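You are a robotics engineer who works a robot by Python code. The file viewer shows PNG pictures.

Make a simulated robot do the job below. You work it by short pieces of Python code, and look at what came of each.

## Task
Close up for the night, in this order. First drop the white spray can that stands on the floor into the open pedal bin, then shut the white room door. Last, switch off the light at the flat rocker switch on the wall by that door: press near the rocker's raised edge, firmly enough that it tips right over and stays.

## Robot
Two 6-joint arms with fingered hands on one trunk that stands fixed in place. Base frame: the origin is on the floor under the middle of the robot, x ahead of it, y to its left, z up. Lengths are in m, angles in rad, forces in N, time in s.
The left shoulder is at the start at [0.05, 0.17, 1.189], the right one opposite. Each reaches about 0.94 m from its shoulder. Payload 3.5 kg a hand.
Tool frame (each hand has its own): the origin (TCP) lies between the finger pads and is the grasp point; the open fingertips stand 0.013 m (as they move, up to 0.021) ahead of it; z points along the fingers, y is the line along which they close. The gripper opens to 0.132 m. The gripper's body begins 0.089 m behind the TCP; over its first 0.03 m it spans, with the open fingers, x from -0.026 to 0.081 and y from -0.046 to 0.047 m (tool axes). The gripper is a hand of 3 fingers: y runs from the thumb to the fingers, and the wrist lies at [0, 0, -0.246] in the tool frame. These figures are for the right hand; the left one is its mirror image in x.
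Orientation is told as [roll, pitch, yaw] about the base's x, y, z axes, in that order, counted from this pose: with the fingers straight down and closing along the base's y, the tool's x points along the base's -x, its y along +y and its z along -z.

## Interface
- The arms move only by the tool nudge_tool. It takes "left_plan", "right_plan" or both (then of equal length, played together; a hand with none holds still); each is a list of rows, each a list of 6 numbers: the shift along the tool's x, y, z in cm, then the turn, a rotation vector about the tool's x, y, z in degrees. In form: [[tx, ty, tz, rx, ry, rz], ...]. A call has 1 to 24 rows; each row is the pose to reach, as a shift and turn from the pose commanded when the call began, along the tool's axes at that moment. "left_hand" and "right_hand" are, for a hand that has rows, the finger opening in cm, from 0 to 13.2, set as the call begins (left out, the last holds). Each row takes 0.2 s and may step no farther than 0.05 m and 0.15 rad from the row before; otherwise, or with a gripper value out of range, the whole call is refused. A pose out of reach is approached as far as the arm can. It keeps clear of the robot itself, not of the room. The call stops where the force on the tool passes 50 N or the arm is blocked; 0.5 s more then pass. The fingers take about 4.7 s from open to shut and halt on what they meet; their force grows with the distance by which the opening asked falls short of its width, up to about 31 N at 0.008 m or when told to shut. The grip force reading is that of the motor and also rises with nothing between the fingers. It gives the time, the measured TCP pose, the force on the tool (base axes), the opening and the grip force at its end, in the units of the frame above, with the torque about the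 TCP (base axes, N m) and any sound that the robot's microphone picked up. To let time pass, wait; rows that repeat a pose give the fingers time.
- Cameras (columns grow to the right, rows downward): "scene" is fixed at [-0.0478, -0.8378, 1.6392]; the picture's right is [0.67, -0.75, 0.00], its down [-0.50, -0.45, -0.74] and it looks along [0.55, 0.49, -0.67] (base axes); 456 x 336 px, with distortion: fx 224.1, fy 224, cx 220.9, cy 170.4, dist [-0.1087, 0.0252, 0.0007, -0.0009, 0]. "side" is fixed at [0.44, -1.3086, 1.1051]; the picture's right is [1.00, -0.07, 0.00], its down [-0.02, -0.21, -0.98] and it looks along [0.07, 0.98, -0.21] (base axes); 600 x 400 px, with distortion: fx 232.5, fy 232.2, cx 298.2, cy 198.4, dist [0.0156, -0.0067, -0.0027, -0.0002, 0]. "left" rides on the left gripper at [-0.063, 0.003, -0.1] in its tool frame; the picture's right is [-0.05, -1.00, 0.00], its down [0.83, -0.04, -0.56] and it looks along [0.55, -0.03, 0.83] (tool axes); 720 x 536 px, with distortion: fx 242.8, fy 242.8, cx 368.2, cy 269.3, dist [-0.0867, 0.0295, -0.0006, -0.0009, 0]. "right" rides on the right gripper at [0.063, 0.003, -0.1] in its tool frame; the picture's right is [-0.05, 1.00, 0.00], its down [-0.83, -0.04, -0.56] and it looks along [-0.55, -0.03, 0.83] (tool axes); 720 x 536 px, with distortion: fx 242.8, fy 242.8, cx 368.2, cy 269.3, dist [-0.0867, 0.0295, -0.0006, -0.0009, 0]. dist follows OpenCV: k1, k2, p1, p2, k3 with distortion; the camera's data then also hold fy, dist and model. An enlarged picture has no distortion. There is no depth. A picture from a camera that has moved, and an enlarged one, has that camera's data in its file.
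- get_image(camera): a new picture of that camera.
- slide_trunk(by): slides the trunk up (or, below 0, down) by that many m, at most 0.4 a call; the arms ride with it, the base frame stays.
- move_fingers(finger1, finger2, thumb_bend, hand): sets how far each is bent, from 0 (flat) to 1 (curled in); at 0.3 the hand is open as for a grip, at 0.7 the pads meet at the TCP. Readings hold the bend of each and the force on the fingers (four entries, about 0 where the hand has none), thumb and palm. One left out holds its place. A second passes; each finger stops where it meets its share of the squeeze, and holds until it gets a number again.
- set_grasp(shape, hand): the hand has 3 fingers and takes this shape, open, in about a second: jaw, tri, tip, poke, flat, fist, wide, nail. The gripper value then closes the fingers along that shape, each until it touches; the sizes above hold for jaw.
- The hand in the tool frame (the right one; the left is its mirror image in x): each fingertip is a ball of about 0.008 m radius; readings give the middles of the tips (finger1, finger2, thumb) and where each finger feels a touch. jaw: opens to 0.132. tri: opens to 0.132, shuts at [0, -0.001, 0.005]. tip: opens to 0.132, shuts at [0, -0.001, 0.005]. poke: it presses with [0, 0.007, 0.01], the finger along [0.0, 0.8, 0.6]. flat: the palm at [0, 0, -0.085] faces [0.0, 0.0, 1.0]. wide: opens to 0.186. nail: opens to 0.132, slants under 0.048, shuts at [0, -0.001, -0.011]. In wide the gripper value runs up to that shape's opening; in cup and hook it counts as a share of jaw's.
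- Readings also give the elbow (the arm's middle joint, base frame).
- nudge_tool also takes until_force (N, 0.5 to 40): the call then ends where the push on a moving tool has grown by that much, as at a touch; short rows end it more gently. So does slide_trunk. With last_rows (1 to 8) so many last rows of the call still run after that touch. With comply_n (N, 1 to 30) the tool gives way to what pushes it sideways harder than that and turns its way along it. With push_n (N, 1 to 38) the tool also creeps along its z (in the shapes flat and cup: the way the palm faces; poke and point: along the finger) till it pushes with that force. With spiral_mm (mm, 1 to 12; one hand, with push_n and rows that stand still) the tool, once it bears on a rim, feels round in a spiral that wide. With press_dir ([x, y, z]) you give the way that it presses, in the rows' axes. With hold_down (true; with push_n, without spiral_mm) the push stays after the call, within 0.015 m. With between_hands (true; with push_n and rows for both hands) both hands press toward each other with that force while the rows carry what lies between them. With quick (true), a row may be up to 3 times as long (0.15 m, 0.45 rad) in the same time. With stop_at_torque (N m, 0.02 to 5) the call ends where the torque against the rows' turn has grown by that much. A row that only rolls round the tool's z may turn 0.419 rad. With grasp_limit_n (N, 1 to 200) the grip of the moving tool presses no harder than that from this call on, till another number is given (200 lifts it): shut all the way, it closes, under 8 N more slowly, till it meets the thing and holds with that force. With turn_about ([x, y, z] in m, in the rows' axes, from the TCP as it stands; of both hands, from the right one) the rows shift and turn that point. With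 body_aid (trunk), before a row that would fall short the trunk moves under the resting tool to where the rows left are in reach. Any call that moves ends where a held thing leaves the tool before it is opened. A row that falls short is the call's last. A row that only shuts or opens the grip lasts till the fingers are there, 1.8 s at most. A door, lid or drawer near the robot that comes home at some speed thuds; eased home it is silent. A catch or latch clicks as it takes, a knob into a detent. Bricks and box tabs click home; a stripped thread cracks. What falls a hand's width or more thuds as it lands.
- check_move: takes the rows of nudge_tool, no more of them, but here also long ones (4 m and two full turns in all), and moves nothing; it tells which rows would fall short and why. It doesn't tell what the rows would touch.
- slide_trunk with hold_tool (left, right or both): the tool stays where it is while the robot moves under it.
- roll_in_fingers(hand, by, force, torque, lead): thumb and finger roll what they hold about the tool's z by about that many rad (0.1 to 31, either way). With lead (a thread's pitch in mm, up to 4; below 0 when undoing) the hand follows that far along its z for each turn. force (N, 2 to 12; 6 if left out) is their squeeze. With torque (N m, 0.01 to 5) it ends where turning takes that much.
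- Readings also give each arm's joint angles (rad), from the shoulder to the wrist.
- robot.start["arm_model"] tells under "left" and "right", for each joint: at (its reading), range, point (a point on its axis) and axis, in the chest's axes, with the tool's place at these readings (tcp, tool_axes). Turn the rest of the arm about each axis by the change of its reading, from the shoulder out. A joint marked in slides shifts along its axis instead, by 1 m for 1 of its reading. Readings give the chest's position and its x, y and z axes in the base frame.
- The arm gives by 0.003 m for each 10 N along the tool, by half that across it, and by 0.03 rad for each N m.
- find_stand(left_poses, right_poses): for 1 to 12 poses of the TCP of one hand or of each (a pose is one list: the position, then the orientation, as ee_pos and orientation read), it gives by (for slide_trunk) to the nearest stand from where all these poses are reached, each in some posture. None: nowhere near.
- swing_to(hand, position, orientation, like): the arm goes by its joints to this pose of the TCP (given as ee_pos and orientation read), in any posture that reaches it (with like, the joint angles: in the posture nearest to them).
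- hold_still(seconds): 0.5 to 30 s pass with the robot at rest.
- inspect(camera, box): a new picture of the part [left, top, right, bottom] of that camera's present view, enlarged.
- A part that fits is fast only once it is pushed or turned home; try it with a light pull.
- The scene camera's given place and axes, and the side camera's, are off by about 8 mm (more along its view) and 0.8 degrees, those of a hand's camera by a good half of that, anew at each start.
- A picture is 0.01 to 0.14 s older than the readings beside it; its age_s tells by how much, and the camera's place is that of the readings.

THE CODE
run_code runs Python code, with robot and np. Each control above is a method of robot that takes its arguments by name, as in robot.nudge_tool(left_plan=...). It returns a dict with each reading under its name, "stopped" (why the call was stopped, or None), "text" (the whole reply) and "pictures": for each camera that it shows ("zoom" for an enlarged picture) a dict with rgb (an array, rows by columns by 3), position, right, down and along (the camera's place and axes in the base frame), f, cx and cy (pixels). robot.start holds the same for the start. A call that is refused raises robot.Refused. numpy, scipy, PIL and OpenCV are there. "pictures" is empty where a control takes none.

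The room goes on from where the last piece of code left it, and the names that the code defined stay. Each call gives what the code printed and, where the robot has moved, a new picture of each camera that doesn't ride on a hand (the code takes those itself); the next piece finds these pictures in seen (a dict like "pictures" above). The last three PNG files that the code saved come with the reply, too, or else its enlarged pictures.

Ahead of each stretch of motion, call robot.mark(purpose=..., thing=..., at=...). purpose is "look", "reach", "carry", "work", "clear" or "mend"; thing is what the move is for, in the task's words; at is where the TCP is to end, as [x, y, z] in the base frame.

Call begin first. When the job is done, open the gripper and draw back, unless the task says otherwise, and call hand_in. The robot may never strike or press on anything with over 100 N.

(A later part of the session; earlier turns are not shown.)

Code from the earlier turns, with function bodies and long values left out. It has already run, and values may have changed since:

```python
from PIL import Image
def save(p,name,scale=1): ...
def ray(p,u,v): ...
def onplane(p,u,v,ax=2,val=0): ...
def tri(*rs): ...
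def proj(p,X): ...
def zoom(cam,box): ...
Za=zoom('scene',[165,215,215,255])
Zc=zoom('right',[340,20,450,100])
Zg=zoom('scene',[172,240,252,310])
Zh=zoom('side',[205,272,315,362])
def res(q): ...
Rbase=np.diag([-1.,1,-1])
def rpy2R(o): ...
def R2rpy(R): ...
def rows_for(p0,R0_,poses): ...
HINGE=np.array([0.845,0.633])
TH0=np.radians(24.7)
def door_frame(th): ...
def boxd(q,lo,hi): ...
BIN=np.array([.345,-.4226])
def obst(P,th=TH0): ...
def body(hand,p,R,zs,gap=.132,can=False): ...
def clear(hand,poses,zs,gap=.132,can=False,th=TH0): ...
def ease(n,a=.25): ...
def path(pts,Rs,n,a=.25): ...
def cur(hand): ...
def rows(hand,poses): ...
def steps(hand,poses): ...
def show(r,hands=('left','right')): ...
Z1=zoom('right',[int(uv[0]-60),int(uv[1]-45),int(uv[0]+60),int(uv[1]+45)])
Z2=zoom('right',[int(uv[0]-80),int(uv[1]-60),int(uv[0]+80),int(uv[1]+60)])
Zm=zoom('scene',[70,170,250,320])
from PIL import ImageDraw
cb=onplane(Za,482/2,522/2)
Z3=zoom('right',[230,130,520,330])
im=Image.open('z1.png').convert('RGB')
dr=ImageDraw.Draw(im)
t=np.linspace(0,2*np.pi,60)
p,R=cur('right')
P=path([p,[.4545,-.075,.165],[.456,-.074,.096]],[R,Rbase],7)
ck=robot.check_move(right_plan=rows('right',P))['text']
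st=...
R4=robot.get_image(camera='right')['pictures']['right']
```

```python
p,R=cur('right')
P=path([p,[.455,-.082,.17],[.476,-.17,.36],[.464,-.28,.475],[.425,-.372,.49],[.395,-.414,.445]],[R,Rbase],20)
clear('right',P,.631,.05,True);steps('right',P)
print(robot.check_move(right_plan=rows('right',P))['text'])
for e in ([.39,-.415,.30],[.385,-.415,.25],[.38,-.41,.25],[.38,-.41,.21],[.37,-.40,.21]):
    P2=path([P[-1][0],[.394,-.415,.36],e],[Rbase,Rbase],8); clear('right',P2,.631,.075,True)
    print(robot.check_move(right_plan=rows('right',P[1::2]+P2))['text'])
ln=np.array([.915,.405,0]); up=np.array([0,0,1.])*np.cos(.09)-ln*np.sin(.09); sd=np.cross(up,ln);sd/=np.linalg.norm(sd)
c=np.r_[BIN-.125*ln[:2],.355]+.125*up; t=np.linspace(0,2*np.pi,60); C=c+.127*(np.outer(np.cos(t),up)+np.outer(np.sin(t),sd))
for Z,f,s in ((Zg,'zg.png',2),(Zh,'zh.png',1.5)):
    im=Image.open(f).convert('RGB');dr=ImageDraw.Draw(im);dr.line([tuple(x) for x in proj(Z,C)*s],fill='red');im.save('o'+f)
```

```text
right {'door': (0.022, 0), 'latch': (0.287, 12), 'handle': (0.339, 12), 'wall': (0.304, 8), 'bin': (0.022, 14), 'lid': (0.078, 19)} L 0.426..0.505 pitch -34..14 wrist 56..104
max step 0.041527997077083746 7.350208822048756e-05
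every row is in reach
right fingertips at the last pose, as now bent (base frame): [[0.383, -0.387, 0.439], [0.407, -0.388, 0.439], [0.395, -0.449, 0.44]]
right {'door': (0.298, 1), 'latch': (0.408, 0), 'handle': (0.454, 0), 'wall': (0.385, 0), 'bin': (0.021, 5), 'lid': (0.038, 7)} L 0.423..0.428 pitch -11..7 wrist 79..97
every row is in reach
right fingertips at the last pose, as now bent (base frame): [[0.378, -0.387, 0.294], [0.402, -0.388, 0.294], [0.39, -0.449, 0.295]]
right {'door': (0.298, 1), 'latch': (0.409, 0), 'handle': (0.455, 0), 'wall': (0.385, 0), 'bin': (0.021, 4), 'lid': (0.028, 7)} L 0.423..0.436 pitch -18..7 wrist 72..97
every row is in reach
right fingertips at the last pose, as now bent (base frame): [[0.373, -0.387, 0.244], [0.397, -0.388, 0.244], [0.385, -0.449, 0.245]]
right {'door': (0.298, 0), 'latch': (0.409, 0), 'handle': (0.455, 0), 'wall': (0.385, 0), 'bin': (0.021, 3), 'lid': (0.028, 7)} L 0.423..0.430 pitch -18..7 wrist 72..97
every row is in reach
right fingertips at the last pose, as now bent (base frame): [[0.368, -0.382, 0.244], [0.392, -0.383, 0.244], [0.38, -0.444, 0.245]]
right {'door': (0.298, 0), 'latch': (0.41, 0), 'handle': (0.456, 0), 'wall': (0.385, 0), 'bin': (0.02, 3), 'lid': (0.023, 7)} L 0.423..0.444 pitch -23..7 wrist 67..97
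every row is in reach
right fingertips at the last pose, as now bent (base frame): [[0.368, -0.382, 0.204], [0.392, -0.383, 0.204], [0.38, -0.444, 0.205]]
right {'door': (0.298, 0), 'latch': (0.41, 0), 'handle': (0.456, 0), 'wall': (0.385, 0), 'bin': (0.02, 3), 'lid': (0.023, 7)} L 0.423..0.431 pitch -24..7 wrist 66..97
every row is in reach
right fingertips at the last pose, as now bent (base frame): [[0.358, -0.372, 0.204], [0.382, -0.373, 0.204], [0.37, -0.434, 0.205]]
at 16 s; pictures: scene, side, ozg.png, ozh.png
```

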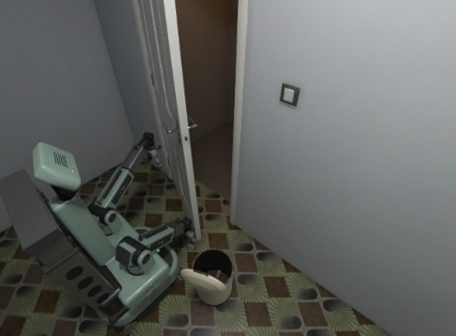

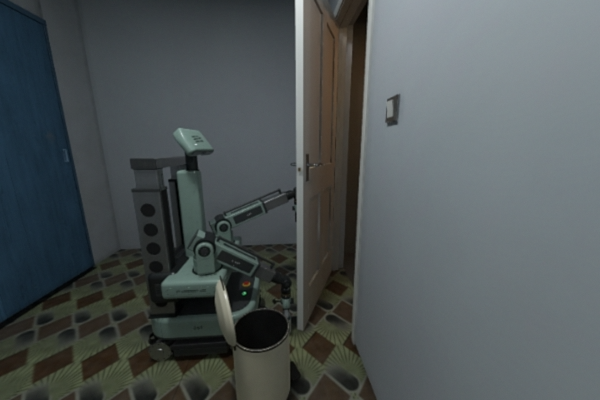

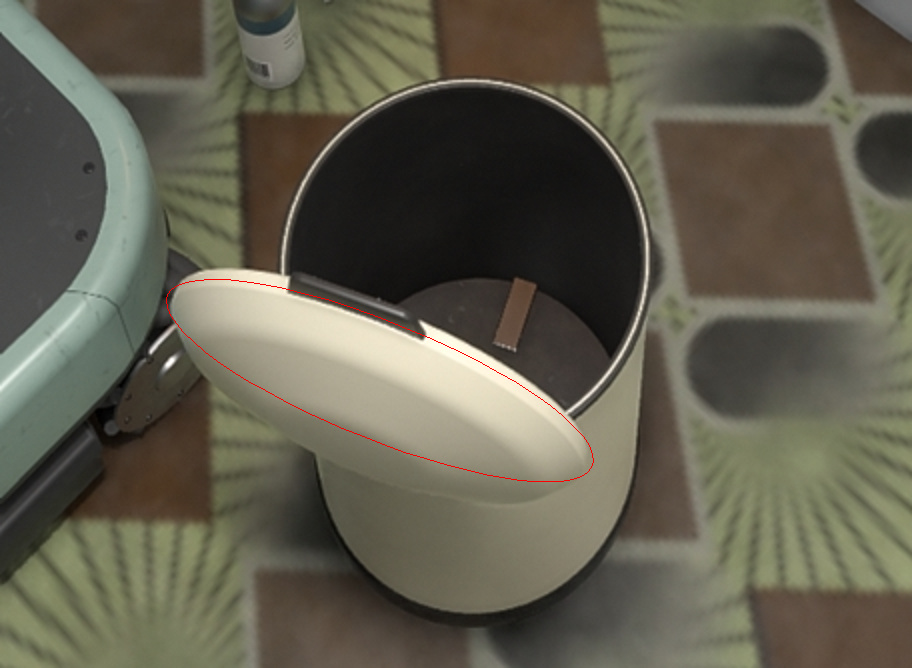

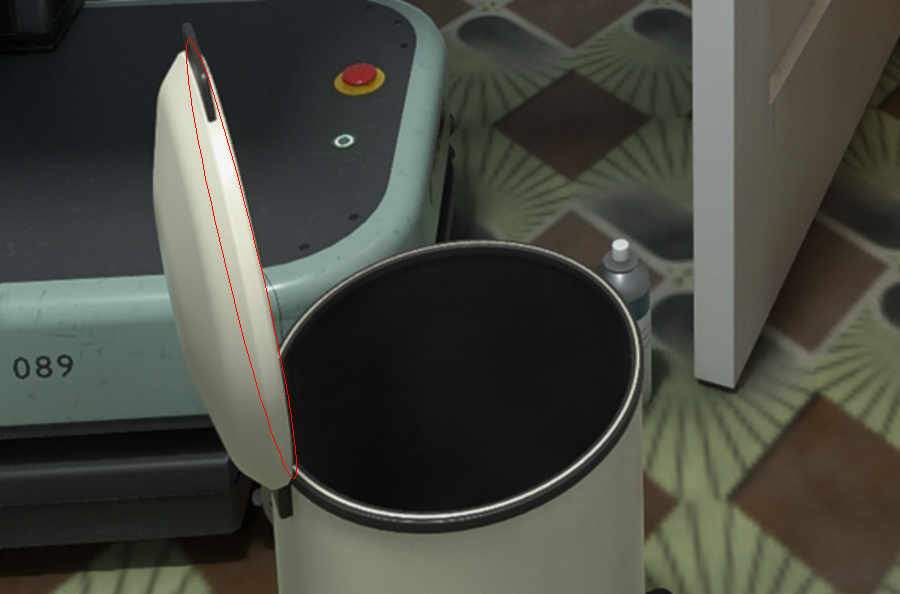

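```python
P=path([p,[.455,-.082,.17],[.476,-.17,.36],[.464,-.275,.485],[.425,-.37,.50],[.39,-.42,.455]],[R,Rbase],20)
clear('right',P,.631,.05,True);steps('right',P)
robot.mark(purpose='carry',thing='white spray can',at=[.38,-.413,.22])
st=robot.nudge_tool(right_plan=rows('right',P)); show(st,['right'])
R5=robot.get_image(camera='right')['pictures']['right']; save(R5,'r1.png',1.5)
im=Image.open('r1.png').convert('RGB');dr=ImageDraw.Draw(im)
dr.line([tuple(x) for x in proj(R5,np.c_[BIN[0]+.12*np.cos(t),BIN[1]+.12*np.sin(t),.345+0*t])*1.5],fill='red');im.save('r1.png')
save(zoom('scene',[130,210,260,320]),'z1.png',2)
```

```text
right {'door': (0.022, 0), 'latch': (0.277, 12), 'handle': (0.331, 12), 'wall': (0.304, 8), 'bin': (0.033, 14), 'lid': (0.078, 19)} L 0.426..0.505 pitch -34..15 wrist 56..105
max step 0.04247785956114878 7.328356071382526e-05
stopped None t 20.6 chest [-0.0002, 0.0, 0.6307]
right {'ee_pos': [0.3907, -0.4228, 0.4544], 'orientation': [-0.001, 0.0, 0.0], 'ft_force': [-0.2, 0.0, -1.1], 'moment': [-0.01, -0.02, 0.0], 'finger_gap': 0.0454, 'gripper_force': 16.1, 'shape': 'jaw', 'bend': [0.58, 0.58, 0.55], 'finger forces': [7.6, 7.5, 0.0, 0.0, 14.9, 0.1], 'fingertips': [[0.0112, 0.0281, 0.0048], [-0.0118, 0.0272, 0.0054], [0.0003, -0.0347, 0.0046]], 'touch': [[0.009, 0.0235, 0.0049], [-0.0093, 0.0213, 0.0054], [0.0014, -0.0278, 0.0039]], 'joint angles': [0.637, 1.735, 0.0, 0.01, 0.0, -1.735, -2.208], "joints allow a turn about the tool's z of": [5.061, -0.698]}
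{'trunk travel left (down, up)': [-0.114, 0.596]}
at 21 s; pictures: scene, side, r1.png, z1.png
```

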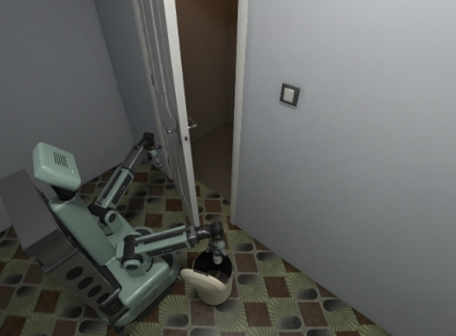

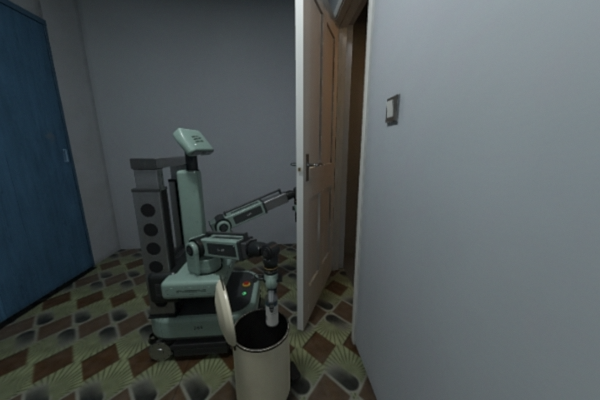

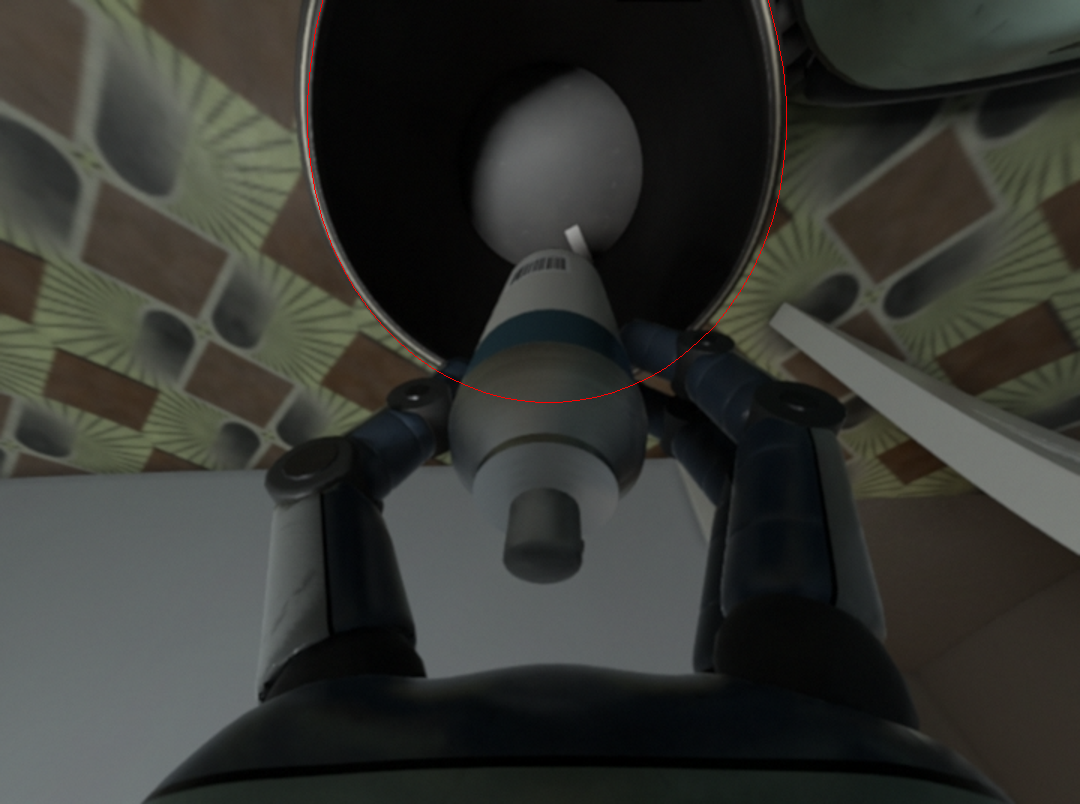

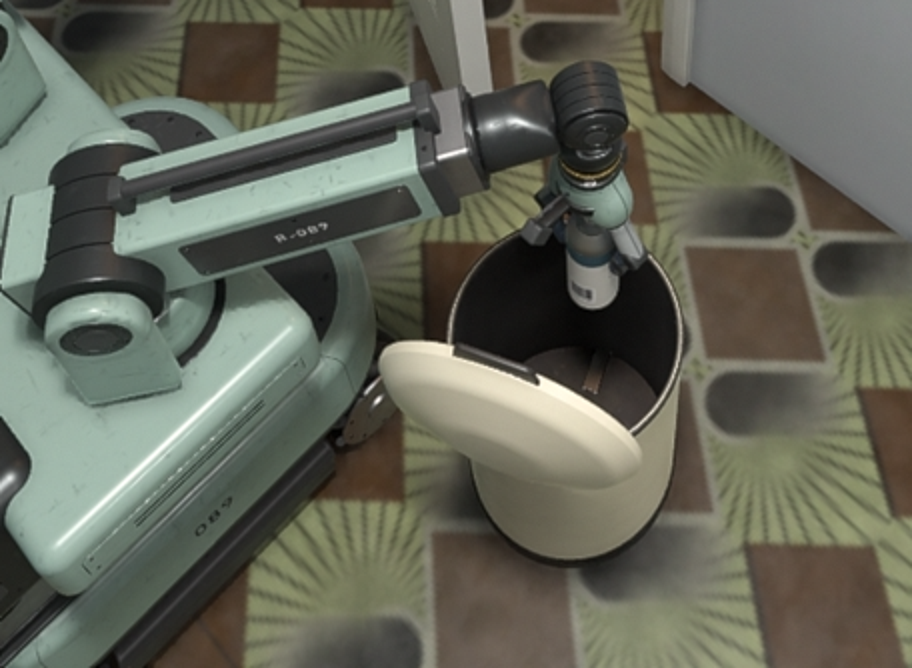

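```python
p,R=cur('right')
P=path([p,[.390,-.422,.36],[.375,-.412,.215]],[R,Rbase],9)
clear('right',P,.631,.07,True);steps('right',P)
ck=robot.check_move(right_plan=rows('right',P))['text'];print(ck)
if ck.startswith('every'):
    robot.mark(purpose='carry',thing='white spray can',at=[.375,-.412,.215])
    st=robot.nudge_tool(right_plan=rows('right',P)); show(st,['right'])
    if st['stopped'] is None:
        robot.mark(purpose='clear',thing='white spray can',at=[.375,-.412,.215])
        st=robot.nudge_tool(right_plan=[[0]*6],right_hand=7.0); print(st['text'])
R6=robot.get_image(camera='right')['pictures']['right']; save(R6,'r1.png',1.5)
save(zoom('scene',[130,210,260,320]),'z1.png',2)
```

```text
right {'door': (0.304, 0), 'latch': (0.409, 0), 'handle': (0.456, 0), 'wall': (0.389, 0), 'bin': (0.028, 4), 'lid': (0.021, 8)} L 0.424..0.439 pitch -23..8 wrist 67..98
max step 0.03566045499408774 0.00014865513574234803
every row is in reach
right fingertips at the last pose, as now bent (base frame): [[0.362, -0.381, 0.21], [0.386, -0.382, 0.21], [0.374, -0.443, 0.21]]
stopped None t 23.0 chest [-0.0002, 0.0, 0.6307]
right {'ee_pos': [0.3747, -0.4095, 0.2157], 'orientation': [-0.001, 0.0, 0.0], 'ft_force': [0.3, 0.5, -1.7], 'moment': [0.02, 0.03, 0.0], 'finger_gap': 0.0454, 'gripper_force': 16.1, 'shape': 'jaw', 'bend': [0.58, 0.58, 0.55], 'finger forces': [7.5, 7.3, 0.1, 0.1, 14.8, 0.1], 'fingertips': [[0.0112, 0.0281, 0.0048], [-0.0118, 0.0272, 0.0054], [0.0003, -0.0347, 0.0046]], 'touch': [[0.0088, 0.0234, 0.0052], [-0.0094, 0.0226, 0.0056], [0.0004, -0.0278, 0.004]], 'joint angles': [0.637, 1.175, 0.0, 0.017, 0.0, -1.175, -2.208], "joints allow a turn about the tool's z of": [5.236, -0.698]}
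{'trunk travel left (down, up)': [-0.114, 0.596]}
clock: 24.2
left_ee_pos: [0.5588, 0.3548, 0.559]
left_orientation: [0.001, 0.0, -0.003]
left_ft_force: [0.6, -1.2, -0.1]
left_mean force: [0.02, -0.17, 0.08]
left_moment: [0.01, 0.01, 0.01]
left_finger_gap: 0.1317
left_gripper_force: 0.1
left_shape: jaw
left_bend: [0.3, 0.3, 0.3]
left_finger forces: [0.1, 0.0, 0.1, 0.0, 0.0, 0.0]
left_fingertips: [[-0.0123, 0.074, 0.0056], [0.0117, 0.0736, 0.0048], [-0.0002, -0.0748, 0.0042]]
left_joint angles: [0.347, 1.883, 0.0, 0.15, 0.0, -1.883, 1.223]
left_elbow: [0.4719, 0.3204, 0.7755]
right_ee_pos: [0.3747, -0.4097, 0.2162]
right_orientation: [-0.001, 0.0, 0.0]
right_ft_force: [-0.4, 0.5, 0.0]
right_mean force: [0.01, -0.01, -0.8]
right_moment: [-0.03, 0.01, -0.02]
right_finger_gap: 0.0704
right_gripper_force: 0.1
right_shape: jaw
right_bend: [0.49, 0.49, 0.49]
right_finger forces: [0.0, 0.0, 0.1, 0.1, 0.1, 0.1]
right_fingertips: [[0.012, 0.0431, 0.0055], [-0.0125, 0.0437, 0.0052], [0.0003, -0.045, 0.0039]]
right_joint angles: [0.637, 1.176, 0.0, 0.016, 0.0, -1.176, -2.208]
right_elbow: [0.2985, -0.3538, 0.5003]
right joints allow a turn about the tool's z of: [5.236, -0.698]
trunk travel left (down, up): [-0.114, 0.596]
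chest position: [-0.0002, 0.0001, 0.6307]
chest axes: [[1.0, 0.0, 0.0], [0.0, 1.0, 0.0001], [0.0, -0.0001, 1.0]]
heard: thud
at 24 s; pictures: scene, side, r1.png, z1.png
```

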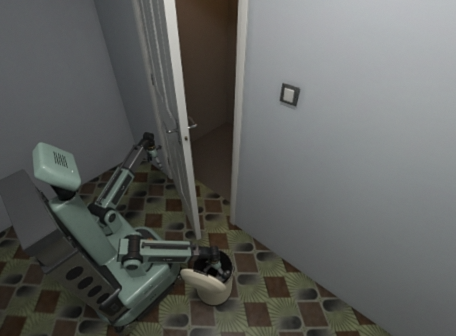

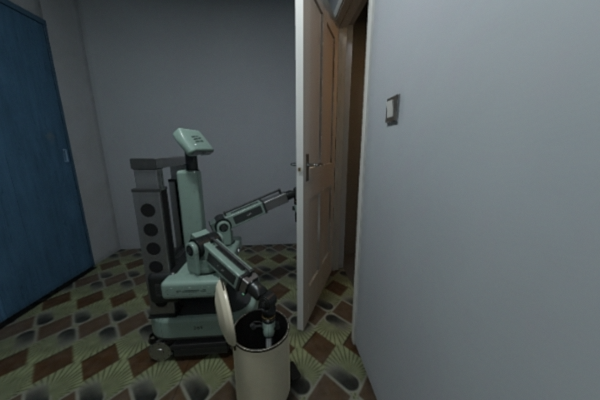

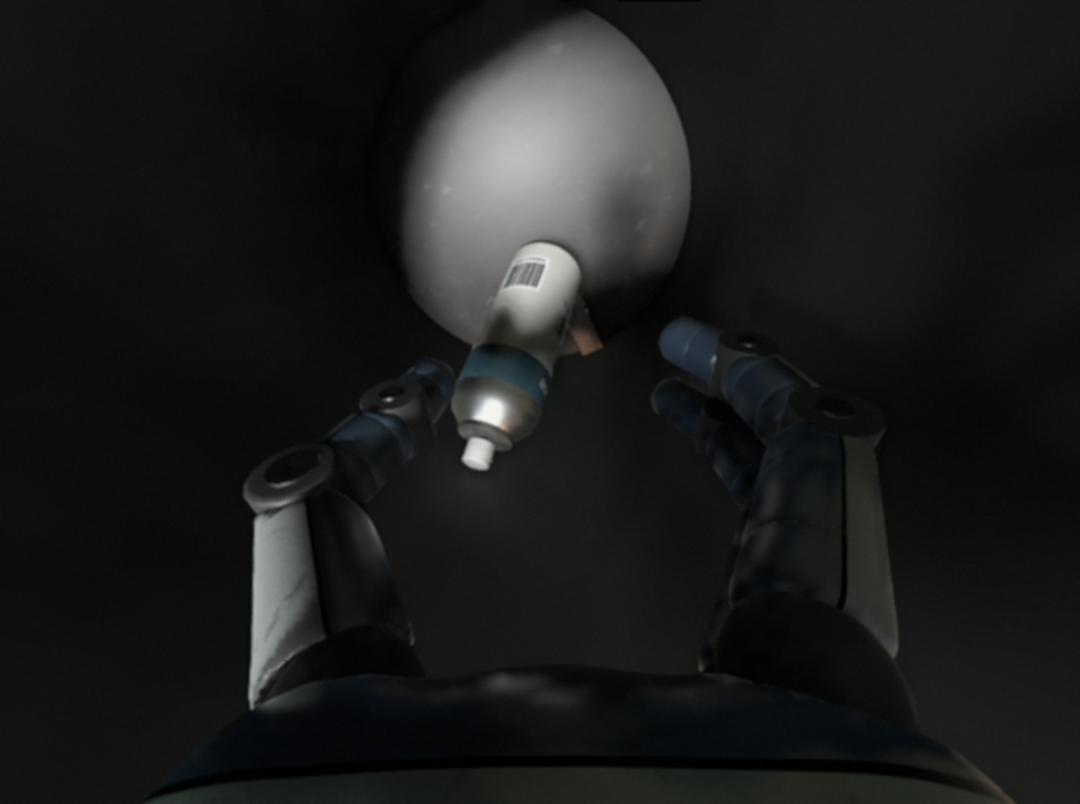

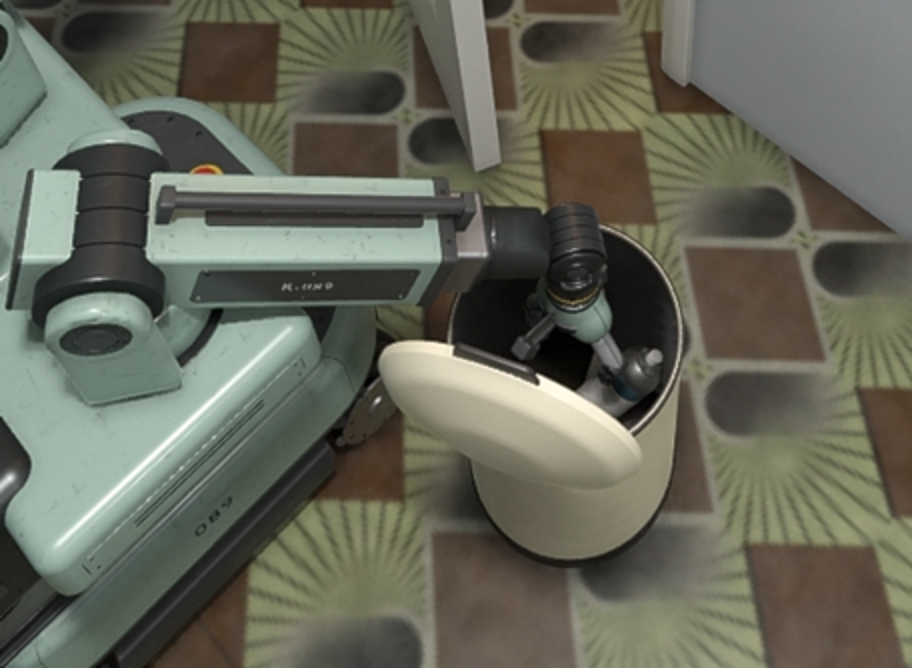

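```python
robot.mark(purpose='clear',thing='pedal bin',at=[.375,-.41,.616])
st=robot.slide_trunk(by=0.4); show(st)
save(zoom('scene',[172,240,252,310]),'z1.png',2)
L1=robot.get_image(camera='left')['pictures']['left']; save(L1,'l1.png',1.5)
Zn=zoom('scene',[135,40,225,170]); save(Zn,'zn.png',2.5)
```

```text
stopped None t 30.3 chest [-0.0001, -0.0004, 1.0278]
left {'ee_pos': [0.5595, 0.3536, 0.9593], 'orientation': [0.001, 0.0, -0.003], 'ft_force': [-0.6, 0.2, 0.1], 'moment': [0.04, 0.01, 0.03], 'finger_gap': 0.1317, 'gripper_force': 0.1, 'shape': 'jaw', 'bend': [0.3, 0.3, 0.3], 'finger forces': [0.1, 0.0, 0.0, 0.1, 0.0, 0.0], 'fingertips': [[-0.0123, 0.074, 0.0056], [0.0117, 0.0736, 0.0048], [-0.0002, -0.0748, 0.0042]], 'joint angles': [0.347, 1.887, 0.0, 0.15, 0.0, -1.888, 1.223]}
right {'ee_pos': [0.3734, -0.4098, 0.6145], 'orientation': [-0.001, 0.0, 0.0], 'ft_force': [-0.1, -0.5, 0.6], 'moment': [-0.03, 0.01, 0.0], 'finger_gap': 0.0704, 'gripper_force': 0.2, 'shape': 'jaw', 'bend': [0.49, 0.49, 0.49], 'finger forces': [0.0, 0.0, 0.0, 0.0, 0.1, 0.0], 'fingertips': [[0.012, 0.0431, 0.0055], [-0.0125, 0.0437, 0.0052], [0.0, -0.0444, 0.0043]], 'joint angles': [0.637, 1.182, 0.0, 0.016, 0.0, -1.182, -2.208]}
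{'trunk travel left (down, up)': [-0.514, 0.196]}
at 30 s; pictures: scene, side, z1.png, l1.png, zn.png
```

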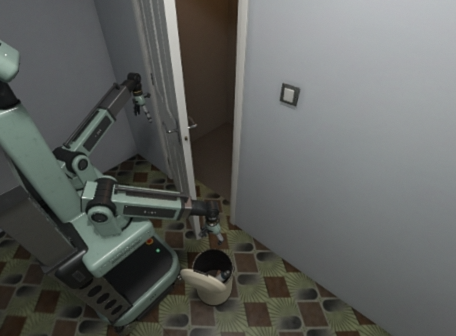

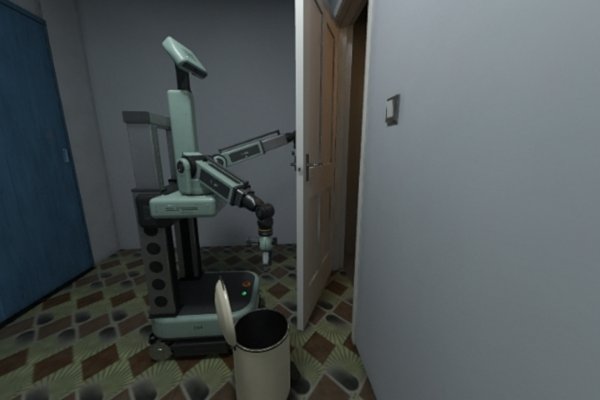

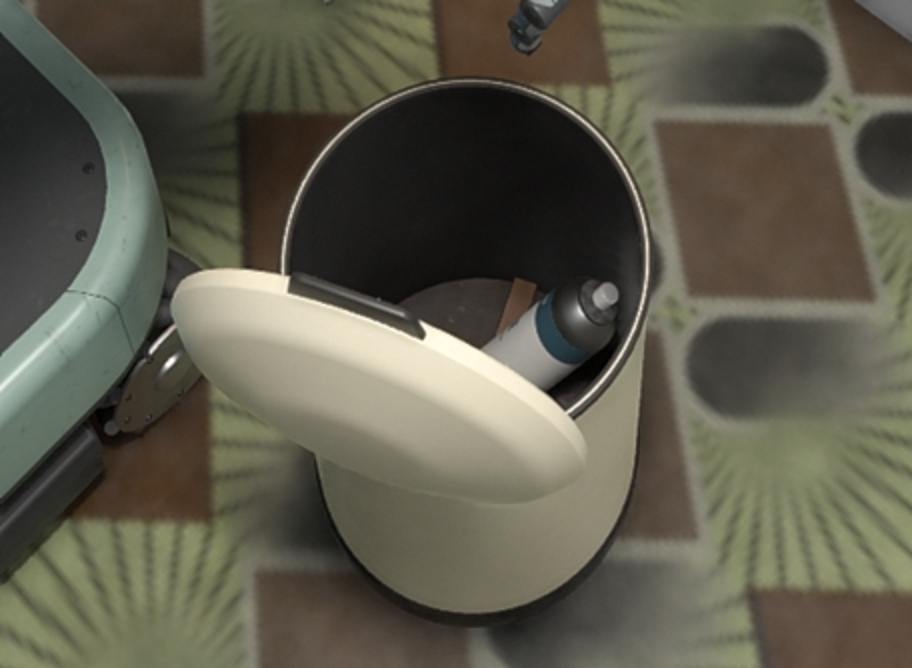

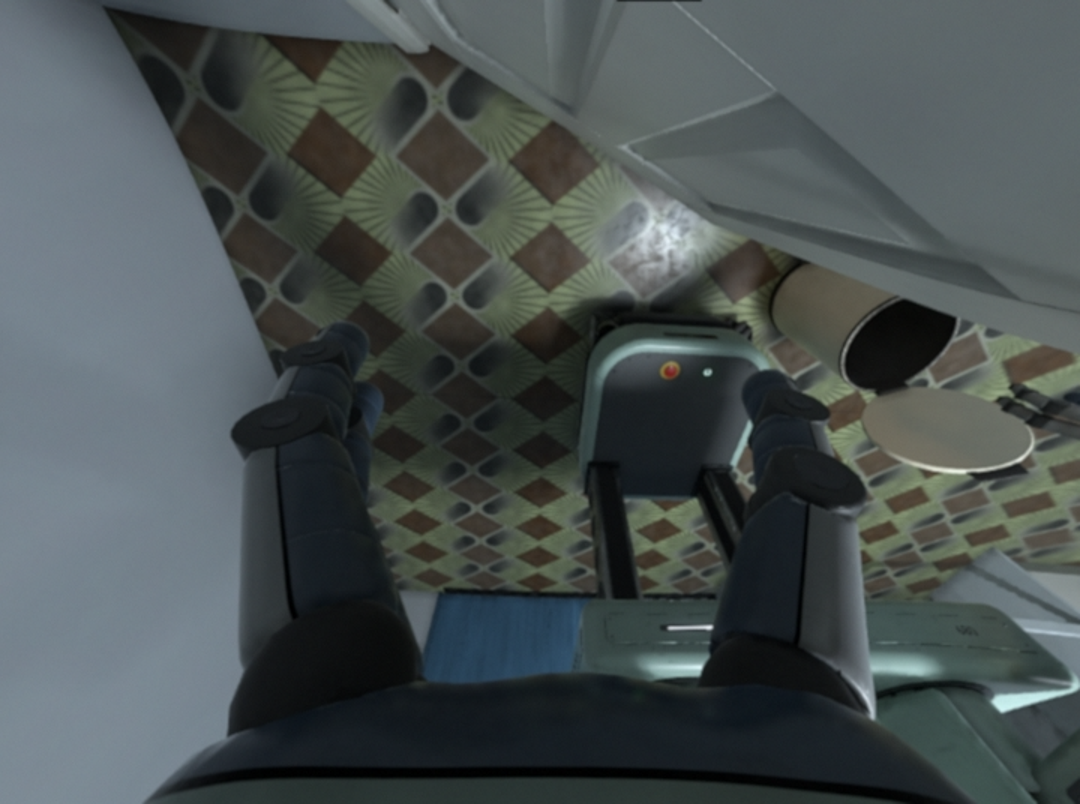

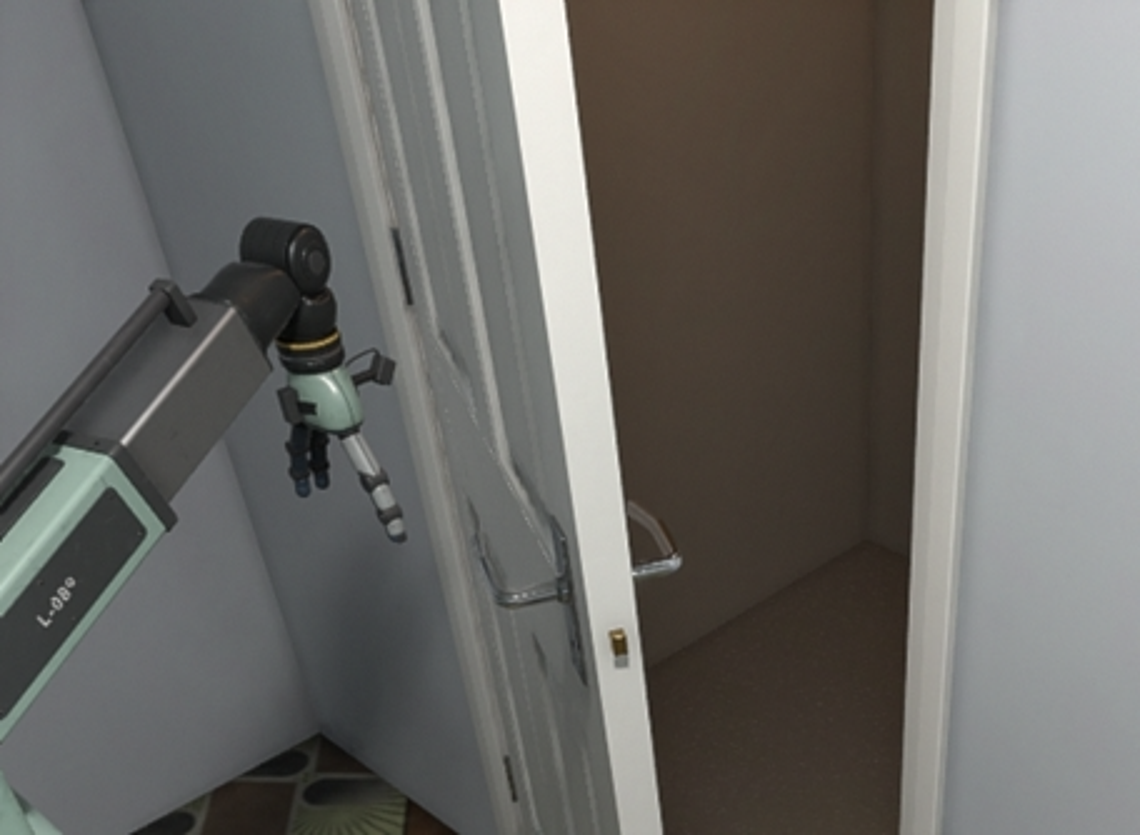

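```python
a=onplane(Z2,587/1.5,566/1.5,2,.008);b=onplane(Z2,895/1.5,693/1.5,2,.008);print('door corner',a,'stile',np.linalg.norm(a-b),np.degrees(np.arctan2(b[0]-a[0],b[1]-a[1])))
ZS=1.028; RP=0.695; ZC=1.165
def push_pose(th,off,tilt,psi):
    u,n=door_frame(th); p=np.r_[HINGE,ZC]+RP*u+off*n
    return p,rpy2R([0,-np.radians(90-tilt),np.radians(psi)])
p,R=cur('left'); pe,Re=push_pose(TH0,.042,42,-23); print(pe)
PL=path([p,[.535,.23,1.085],[.512,.09,1.158],pe],[R,Re],14)
clear('left',PL,ZS,.07);steps('left',PL)
fr=np.linspace(0,1,8)
PP=[push_pose(TH0*(1-f),.012,42-27*f,-23+19*f) for f in fr]
clear('left',PP,ZS,.02,th=TH0*(1-fr))
print(robot.check_move(left_plan=rows('left',PL+PP))['text'])
```

```text
door corner [ 0.5193 -0.0617  0.008 ] stile 0.10332246189973421 24.992350708508283
[0.5164 0.0191 1.165 ]
left {'door': (0.021, 13), 'latch': (0.145, 13), 'handle': (0.05, 5), 'wall': (0.188, 0), 'bin': (0.822, 0), 'lid': (0.698, 13)} L 0.431..0.567 pitch 19..45 wrist 87..108
max step 0.03917613835835997 0.09019955558442085
left {'door': (-0.01, 1), 'latch': (0.146, 1), 'handle': (0.106, 1), 'wall': (-0.023, 7), 'bin': (0.783, 7), 'lid': (0.656, 7)} L 0.453..0.620 pitch 19..42 wrist 38..84
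every row is in reach
left fingertips at the last pose, as now bent (base frame): [[0.848, 0.015, 1.176], [0.842, 0.015, 1.152], [0.834, -0.134, 1.165]]
at 30 s; pictures: scene, side
```

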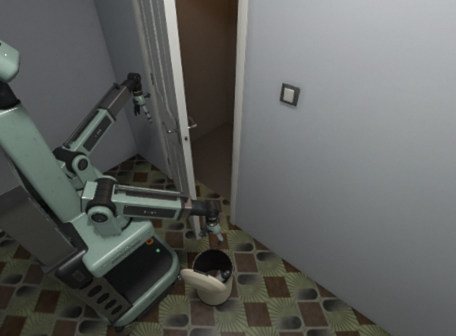

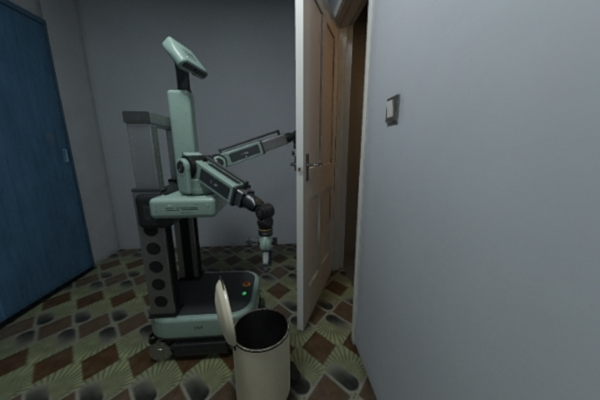

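```python
RP=0.705
pe,Re=push_pose(TH0,.042,42,-23)
robot.mark(purpose='reach',thing='white room door',at=[float(x) for x in pe])
st=robot.set_grasp(shape='fist',hand='left'); show(st,['left'])
p,R=cur('left')
PL=path([p,[.535,.23,1.085],[.510,.085,1.158],pe],[R,Re],14)
st=robot.nudge_tool(left_plan=rows('left',PL)); show(st,['left'])
L2=robot.get_image(camera='left')['pictures']['left']; save(L2,'l1.png',1.5)
Zo=zoom('side',[240,90,330,190]); save(Zo,'zo.png',2)
Zp=zoom('scene',[120,60,210,150]); save(Zp,'zp.png',2)
```

```text
stopped None t 31.9 chest [-0.0001, -0.0004, 1.0278]
left {'ee_pos': [0.5595, 0.3535, 0.9598], 'orientation': [0.001, 0.0, -0.003], 'ft_force': [0.0, 0.3, 0.0], 'moment': [0.0, -0.01, 0.02], 'finger_gap': 0.0, 'gripper_force': 0.1, 'shape': 'fist', 'bend': [1.0, 1.0, 0.83], 'finger forces': [0.0, 0.0, 0.1, 0.1, 0.1, 0.0], 'fingertips': [[-0.0115, -0.0343, -0.0754], [0.0126, -0.0339, -0.0762], [-0.0007, 0.0052, -0.0055]], 'joint angles': [0.347, 1.888, 0.0, 0.15, 0.0, -1.888, 1.223]}
{'trunk travel left (down, up)': [-0.514, 0.196]}
stopped None t 35.9 chest [-0.0003, -0.0007, 1.0278]
left {'ee_pos': [0.5156, 0.0112, 1.1646], 'orientation': [-0.007, -0.836, -0.389], 'ft_force': [-0.3, 0.0, 0.0], 'moment': [-0.01, -0.01, 0.0], 'finger_gap': 0.0, 'gripper_force': 0.1, 'shape': 'fist', 'bend': [1.0, 1.0, 0.73], 'finger forces': [0.0, 0.1, 0.0, 0.1, 0.0, 0.0], 'fingertips': [[-0.0129, -0.0343, -0.08], [0.0121, -0.0332, -0.0794], [0.0005, 0.0017, -0.0128]], 'joint angles': [-0.284, 2.344, 0.0, 0.012, 0.086, -1.511, 1.494], "joints allow a turn about the tool's z of": [4.363, -1.396]}
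{'trunk travel left (down, up)': [-0.514, 0.196]}
at 36 s; pictures: scene, side, l1.png, zo.png, zp.png
```

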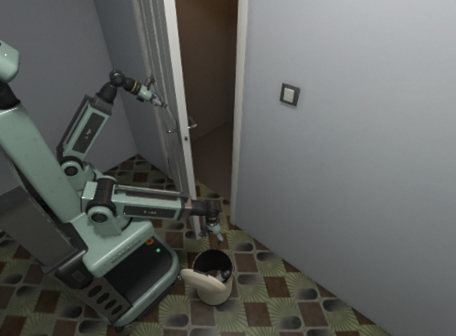

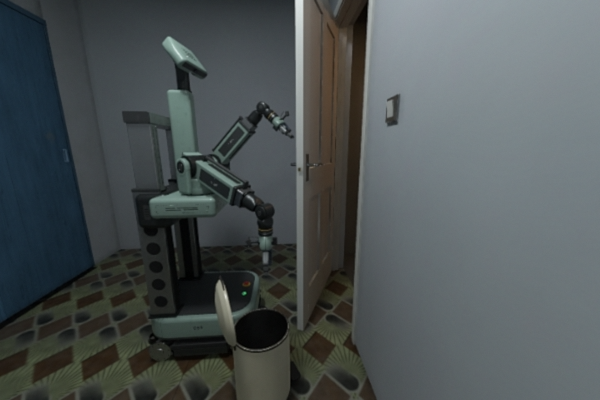

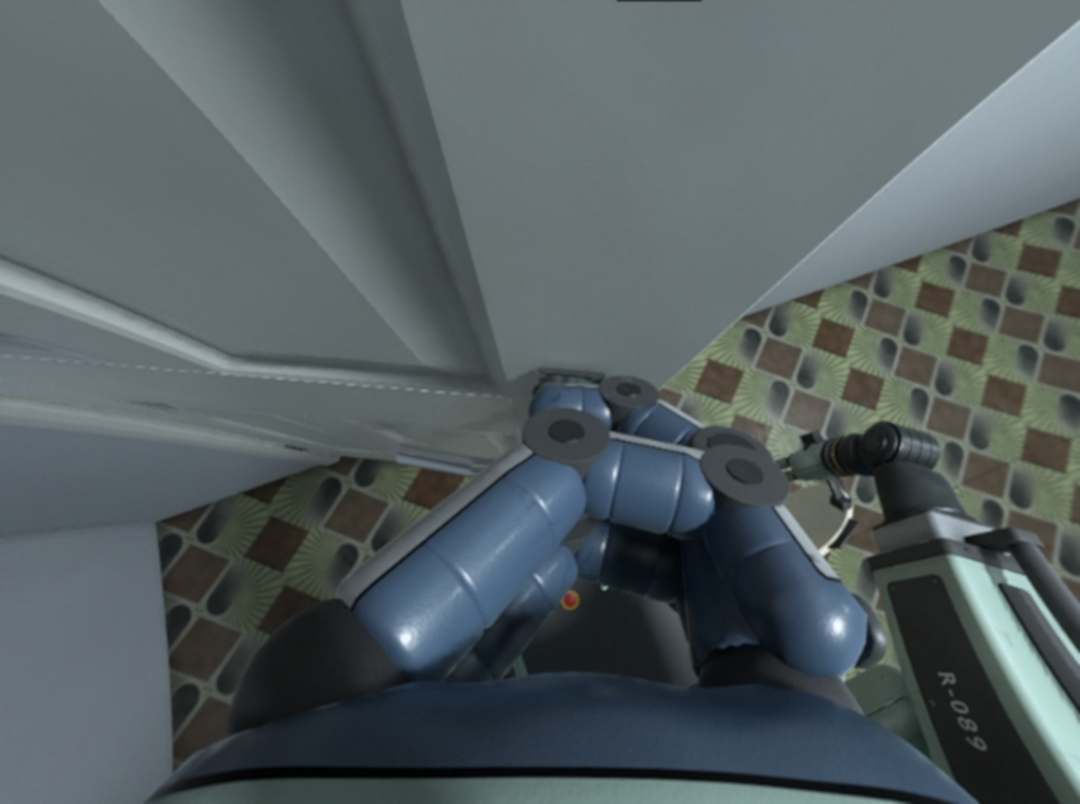

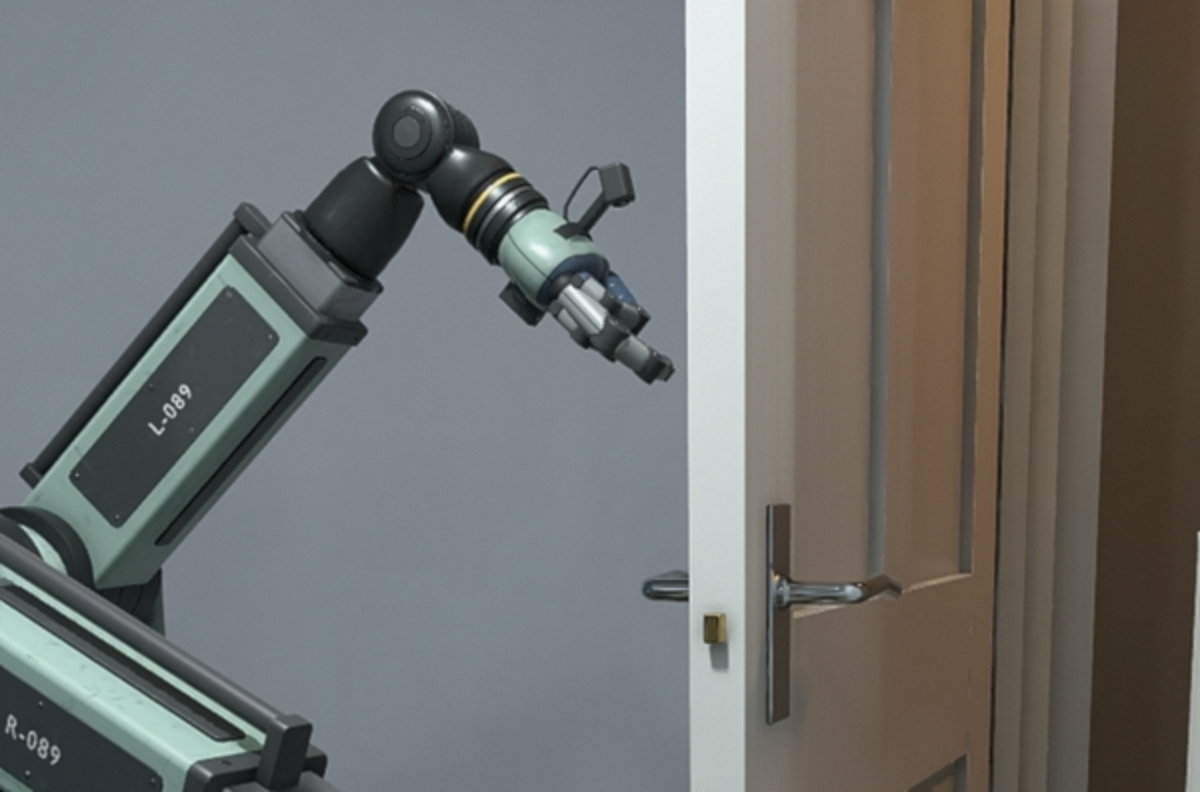

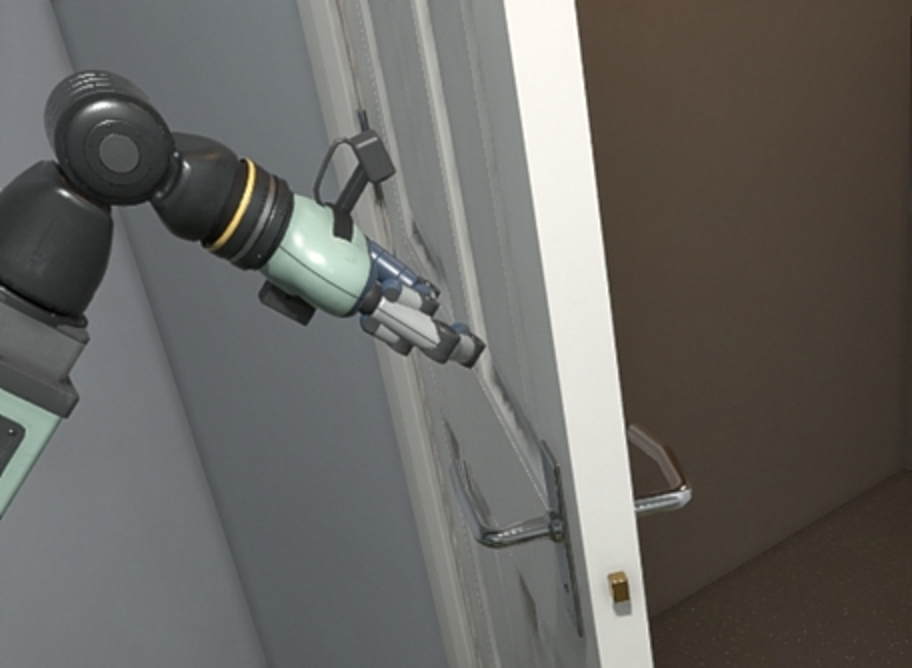

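```python
def door_path_pose(s):
    # s: way along the arc, 0 at first touch
    if s<0: return push_pose(TH0,-s,42,-23)
    th=TH0-s/RP; f=min(1,s/(RP*(TH0-np.radians(4))))
    return push_pose(th,0,42-28*f,-23+17*f)
s1=RP*(TH0-np.radians(4))
PP=[door_path_pose(-.042+e*(s1+.042)) for e in ease(24,.22)]
steps('left',PP)
ck=robot.check_move(left_plan=rows('left',PP))['text'];print(ck)
if ck.startswith('every'):
    robot.mark(purpose='work',thing='white room door',at=[.846,-.072,1.165])
    st=robot.nudge_tool(left_plan=rows('left',PP)); show(st,['left'])
L3=robot.get_image(camera='left')['pictures']['left']; save(L3,'l1.png',1.5)
Zo=zoom('side',[300,100,390,200]); save(Zo,'zo.png',2)
Zp=zoom('scene',[180,55,270,145]); save(Zp,'zp.png',2)
```

```text
max step 0.0158492722215129 0.03557577436740645
every row is in reach
left fingertips at the last pose, as now bent (base frame): [[0.716, -0.096, 1.197], [0.711, -0.094, 1.173], [0.782, -0.067, 1.169]]
stopped None t 41.0 chest [-0.0001, -0.0009, 1.0278]
left {'ee_pos': [0.7951, -0.071, 1.1667], 'orientation': [0.016, -1.326, -0.121], 'ft_force': [-0.9, 1.1, 0.4], 'moment': [-0.01, 0.0, -0.05], 'finger_gap': 0.0, 'gripper_force': 0.1, 'shape': 'fist', 'bend': [1.0, 1.0, 0.72], 'finger forces': [0.1, 0.0, 0.1, 0.1, 0.2, 0.1], 'fingertips': [[-0.0113, -0.0332, -0.0799], [0.0119, -0.034, -0.0816], [0.0, 0.0009, -0.013]], 'joint angles': [-0.4, 1.916, 0.0, 0.166, -0.482, -0.658, 2.033], "joints allow a turn about the tool's z of": [5.061, -0.873]}
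{'trunk travel left (down, up)': [-0.514, 0.196]}
at 41 s; pictures: scene, side, l1.png, zo.png, zp.png
```

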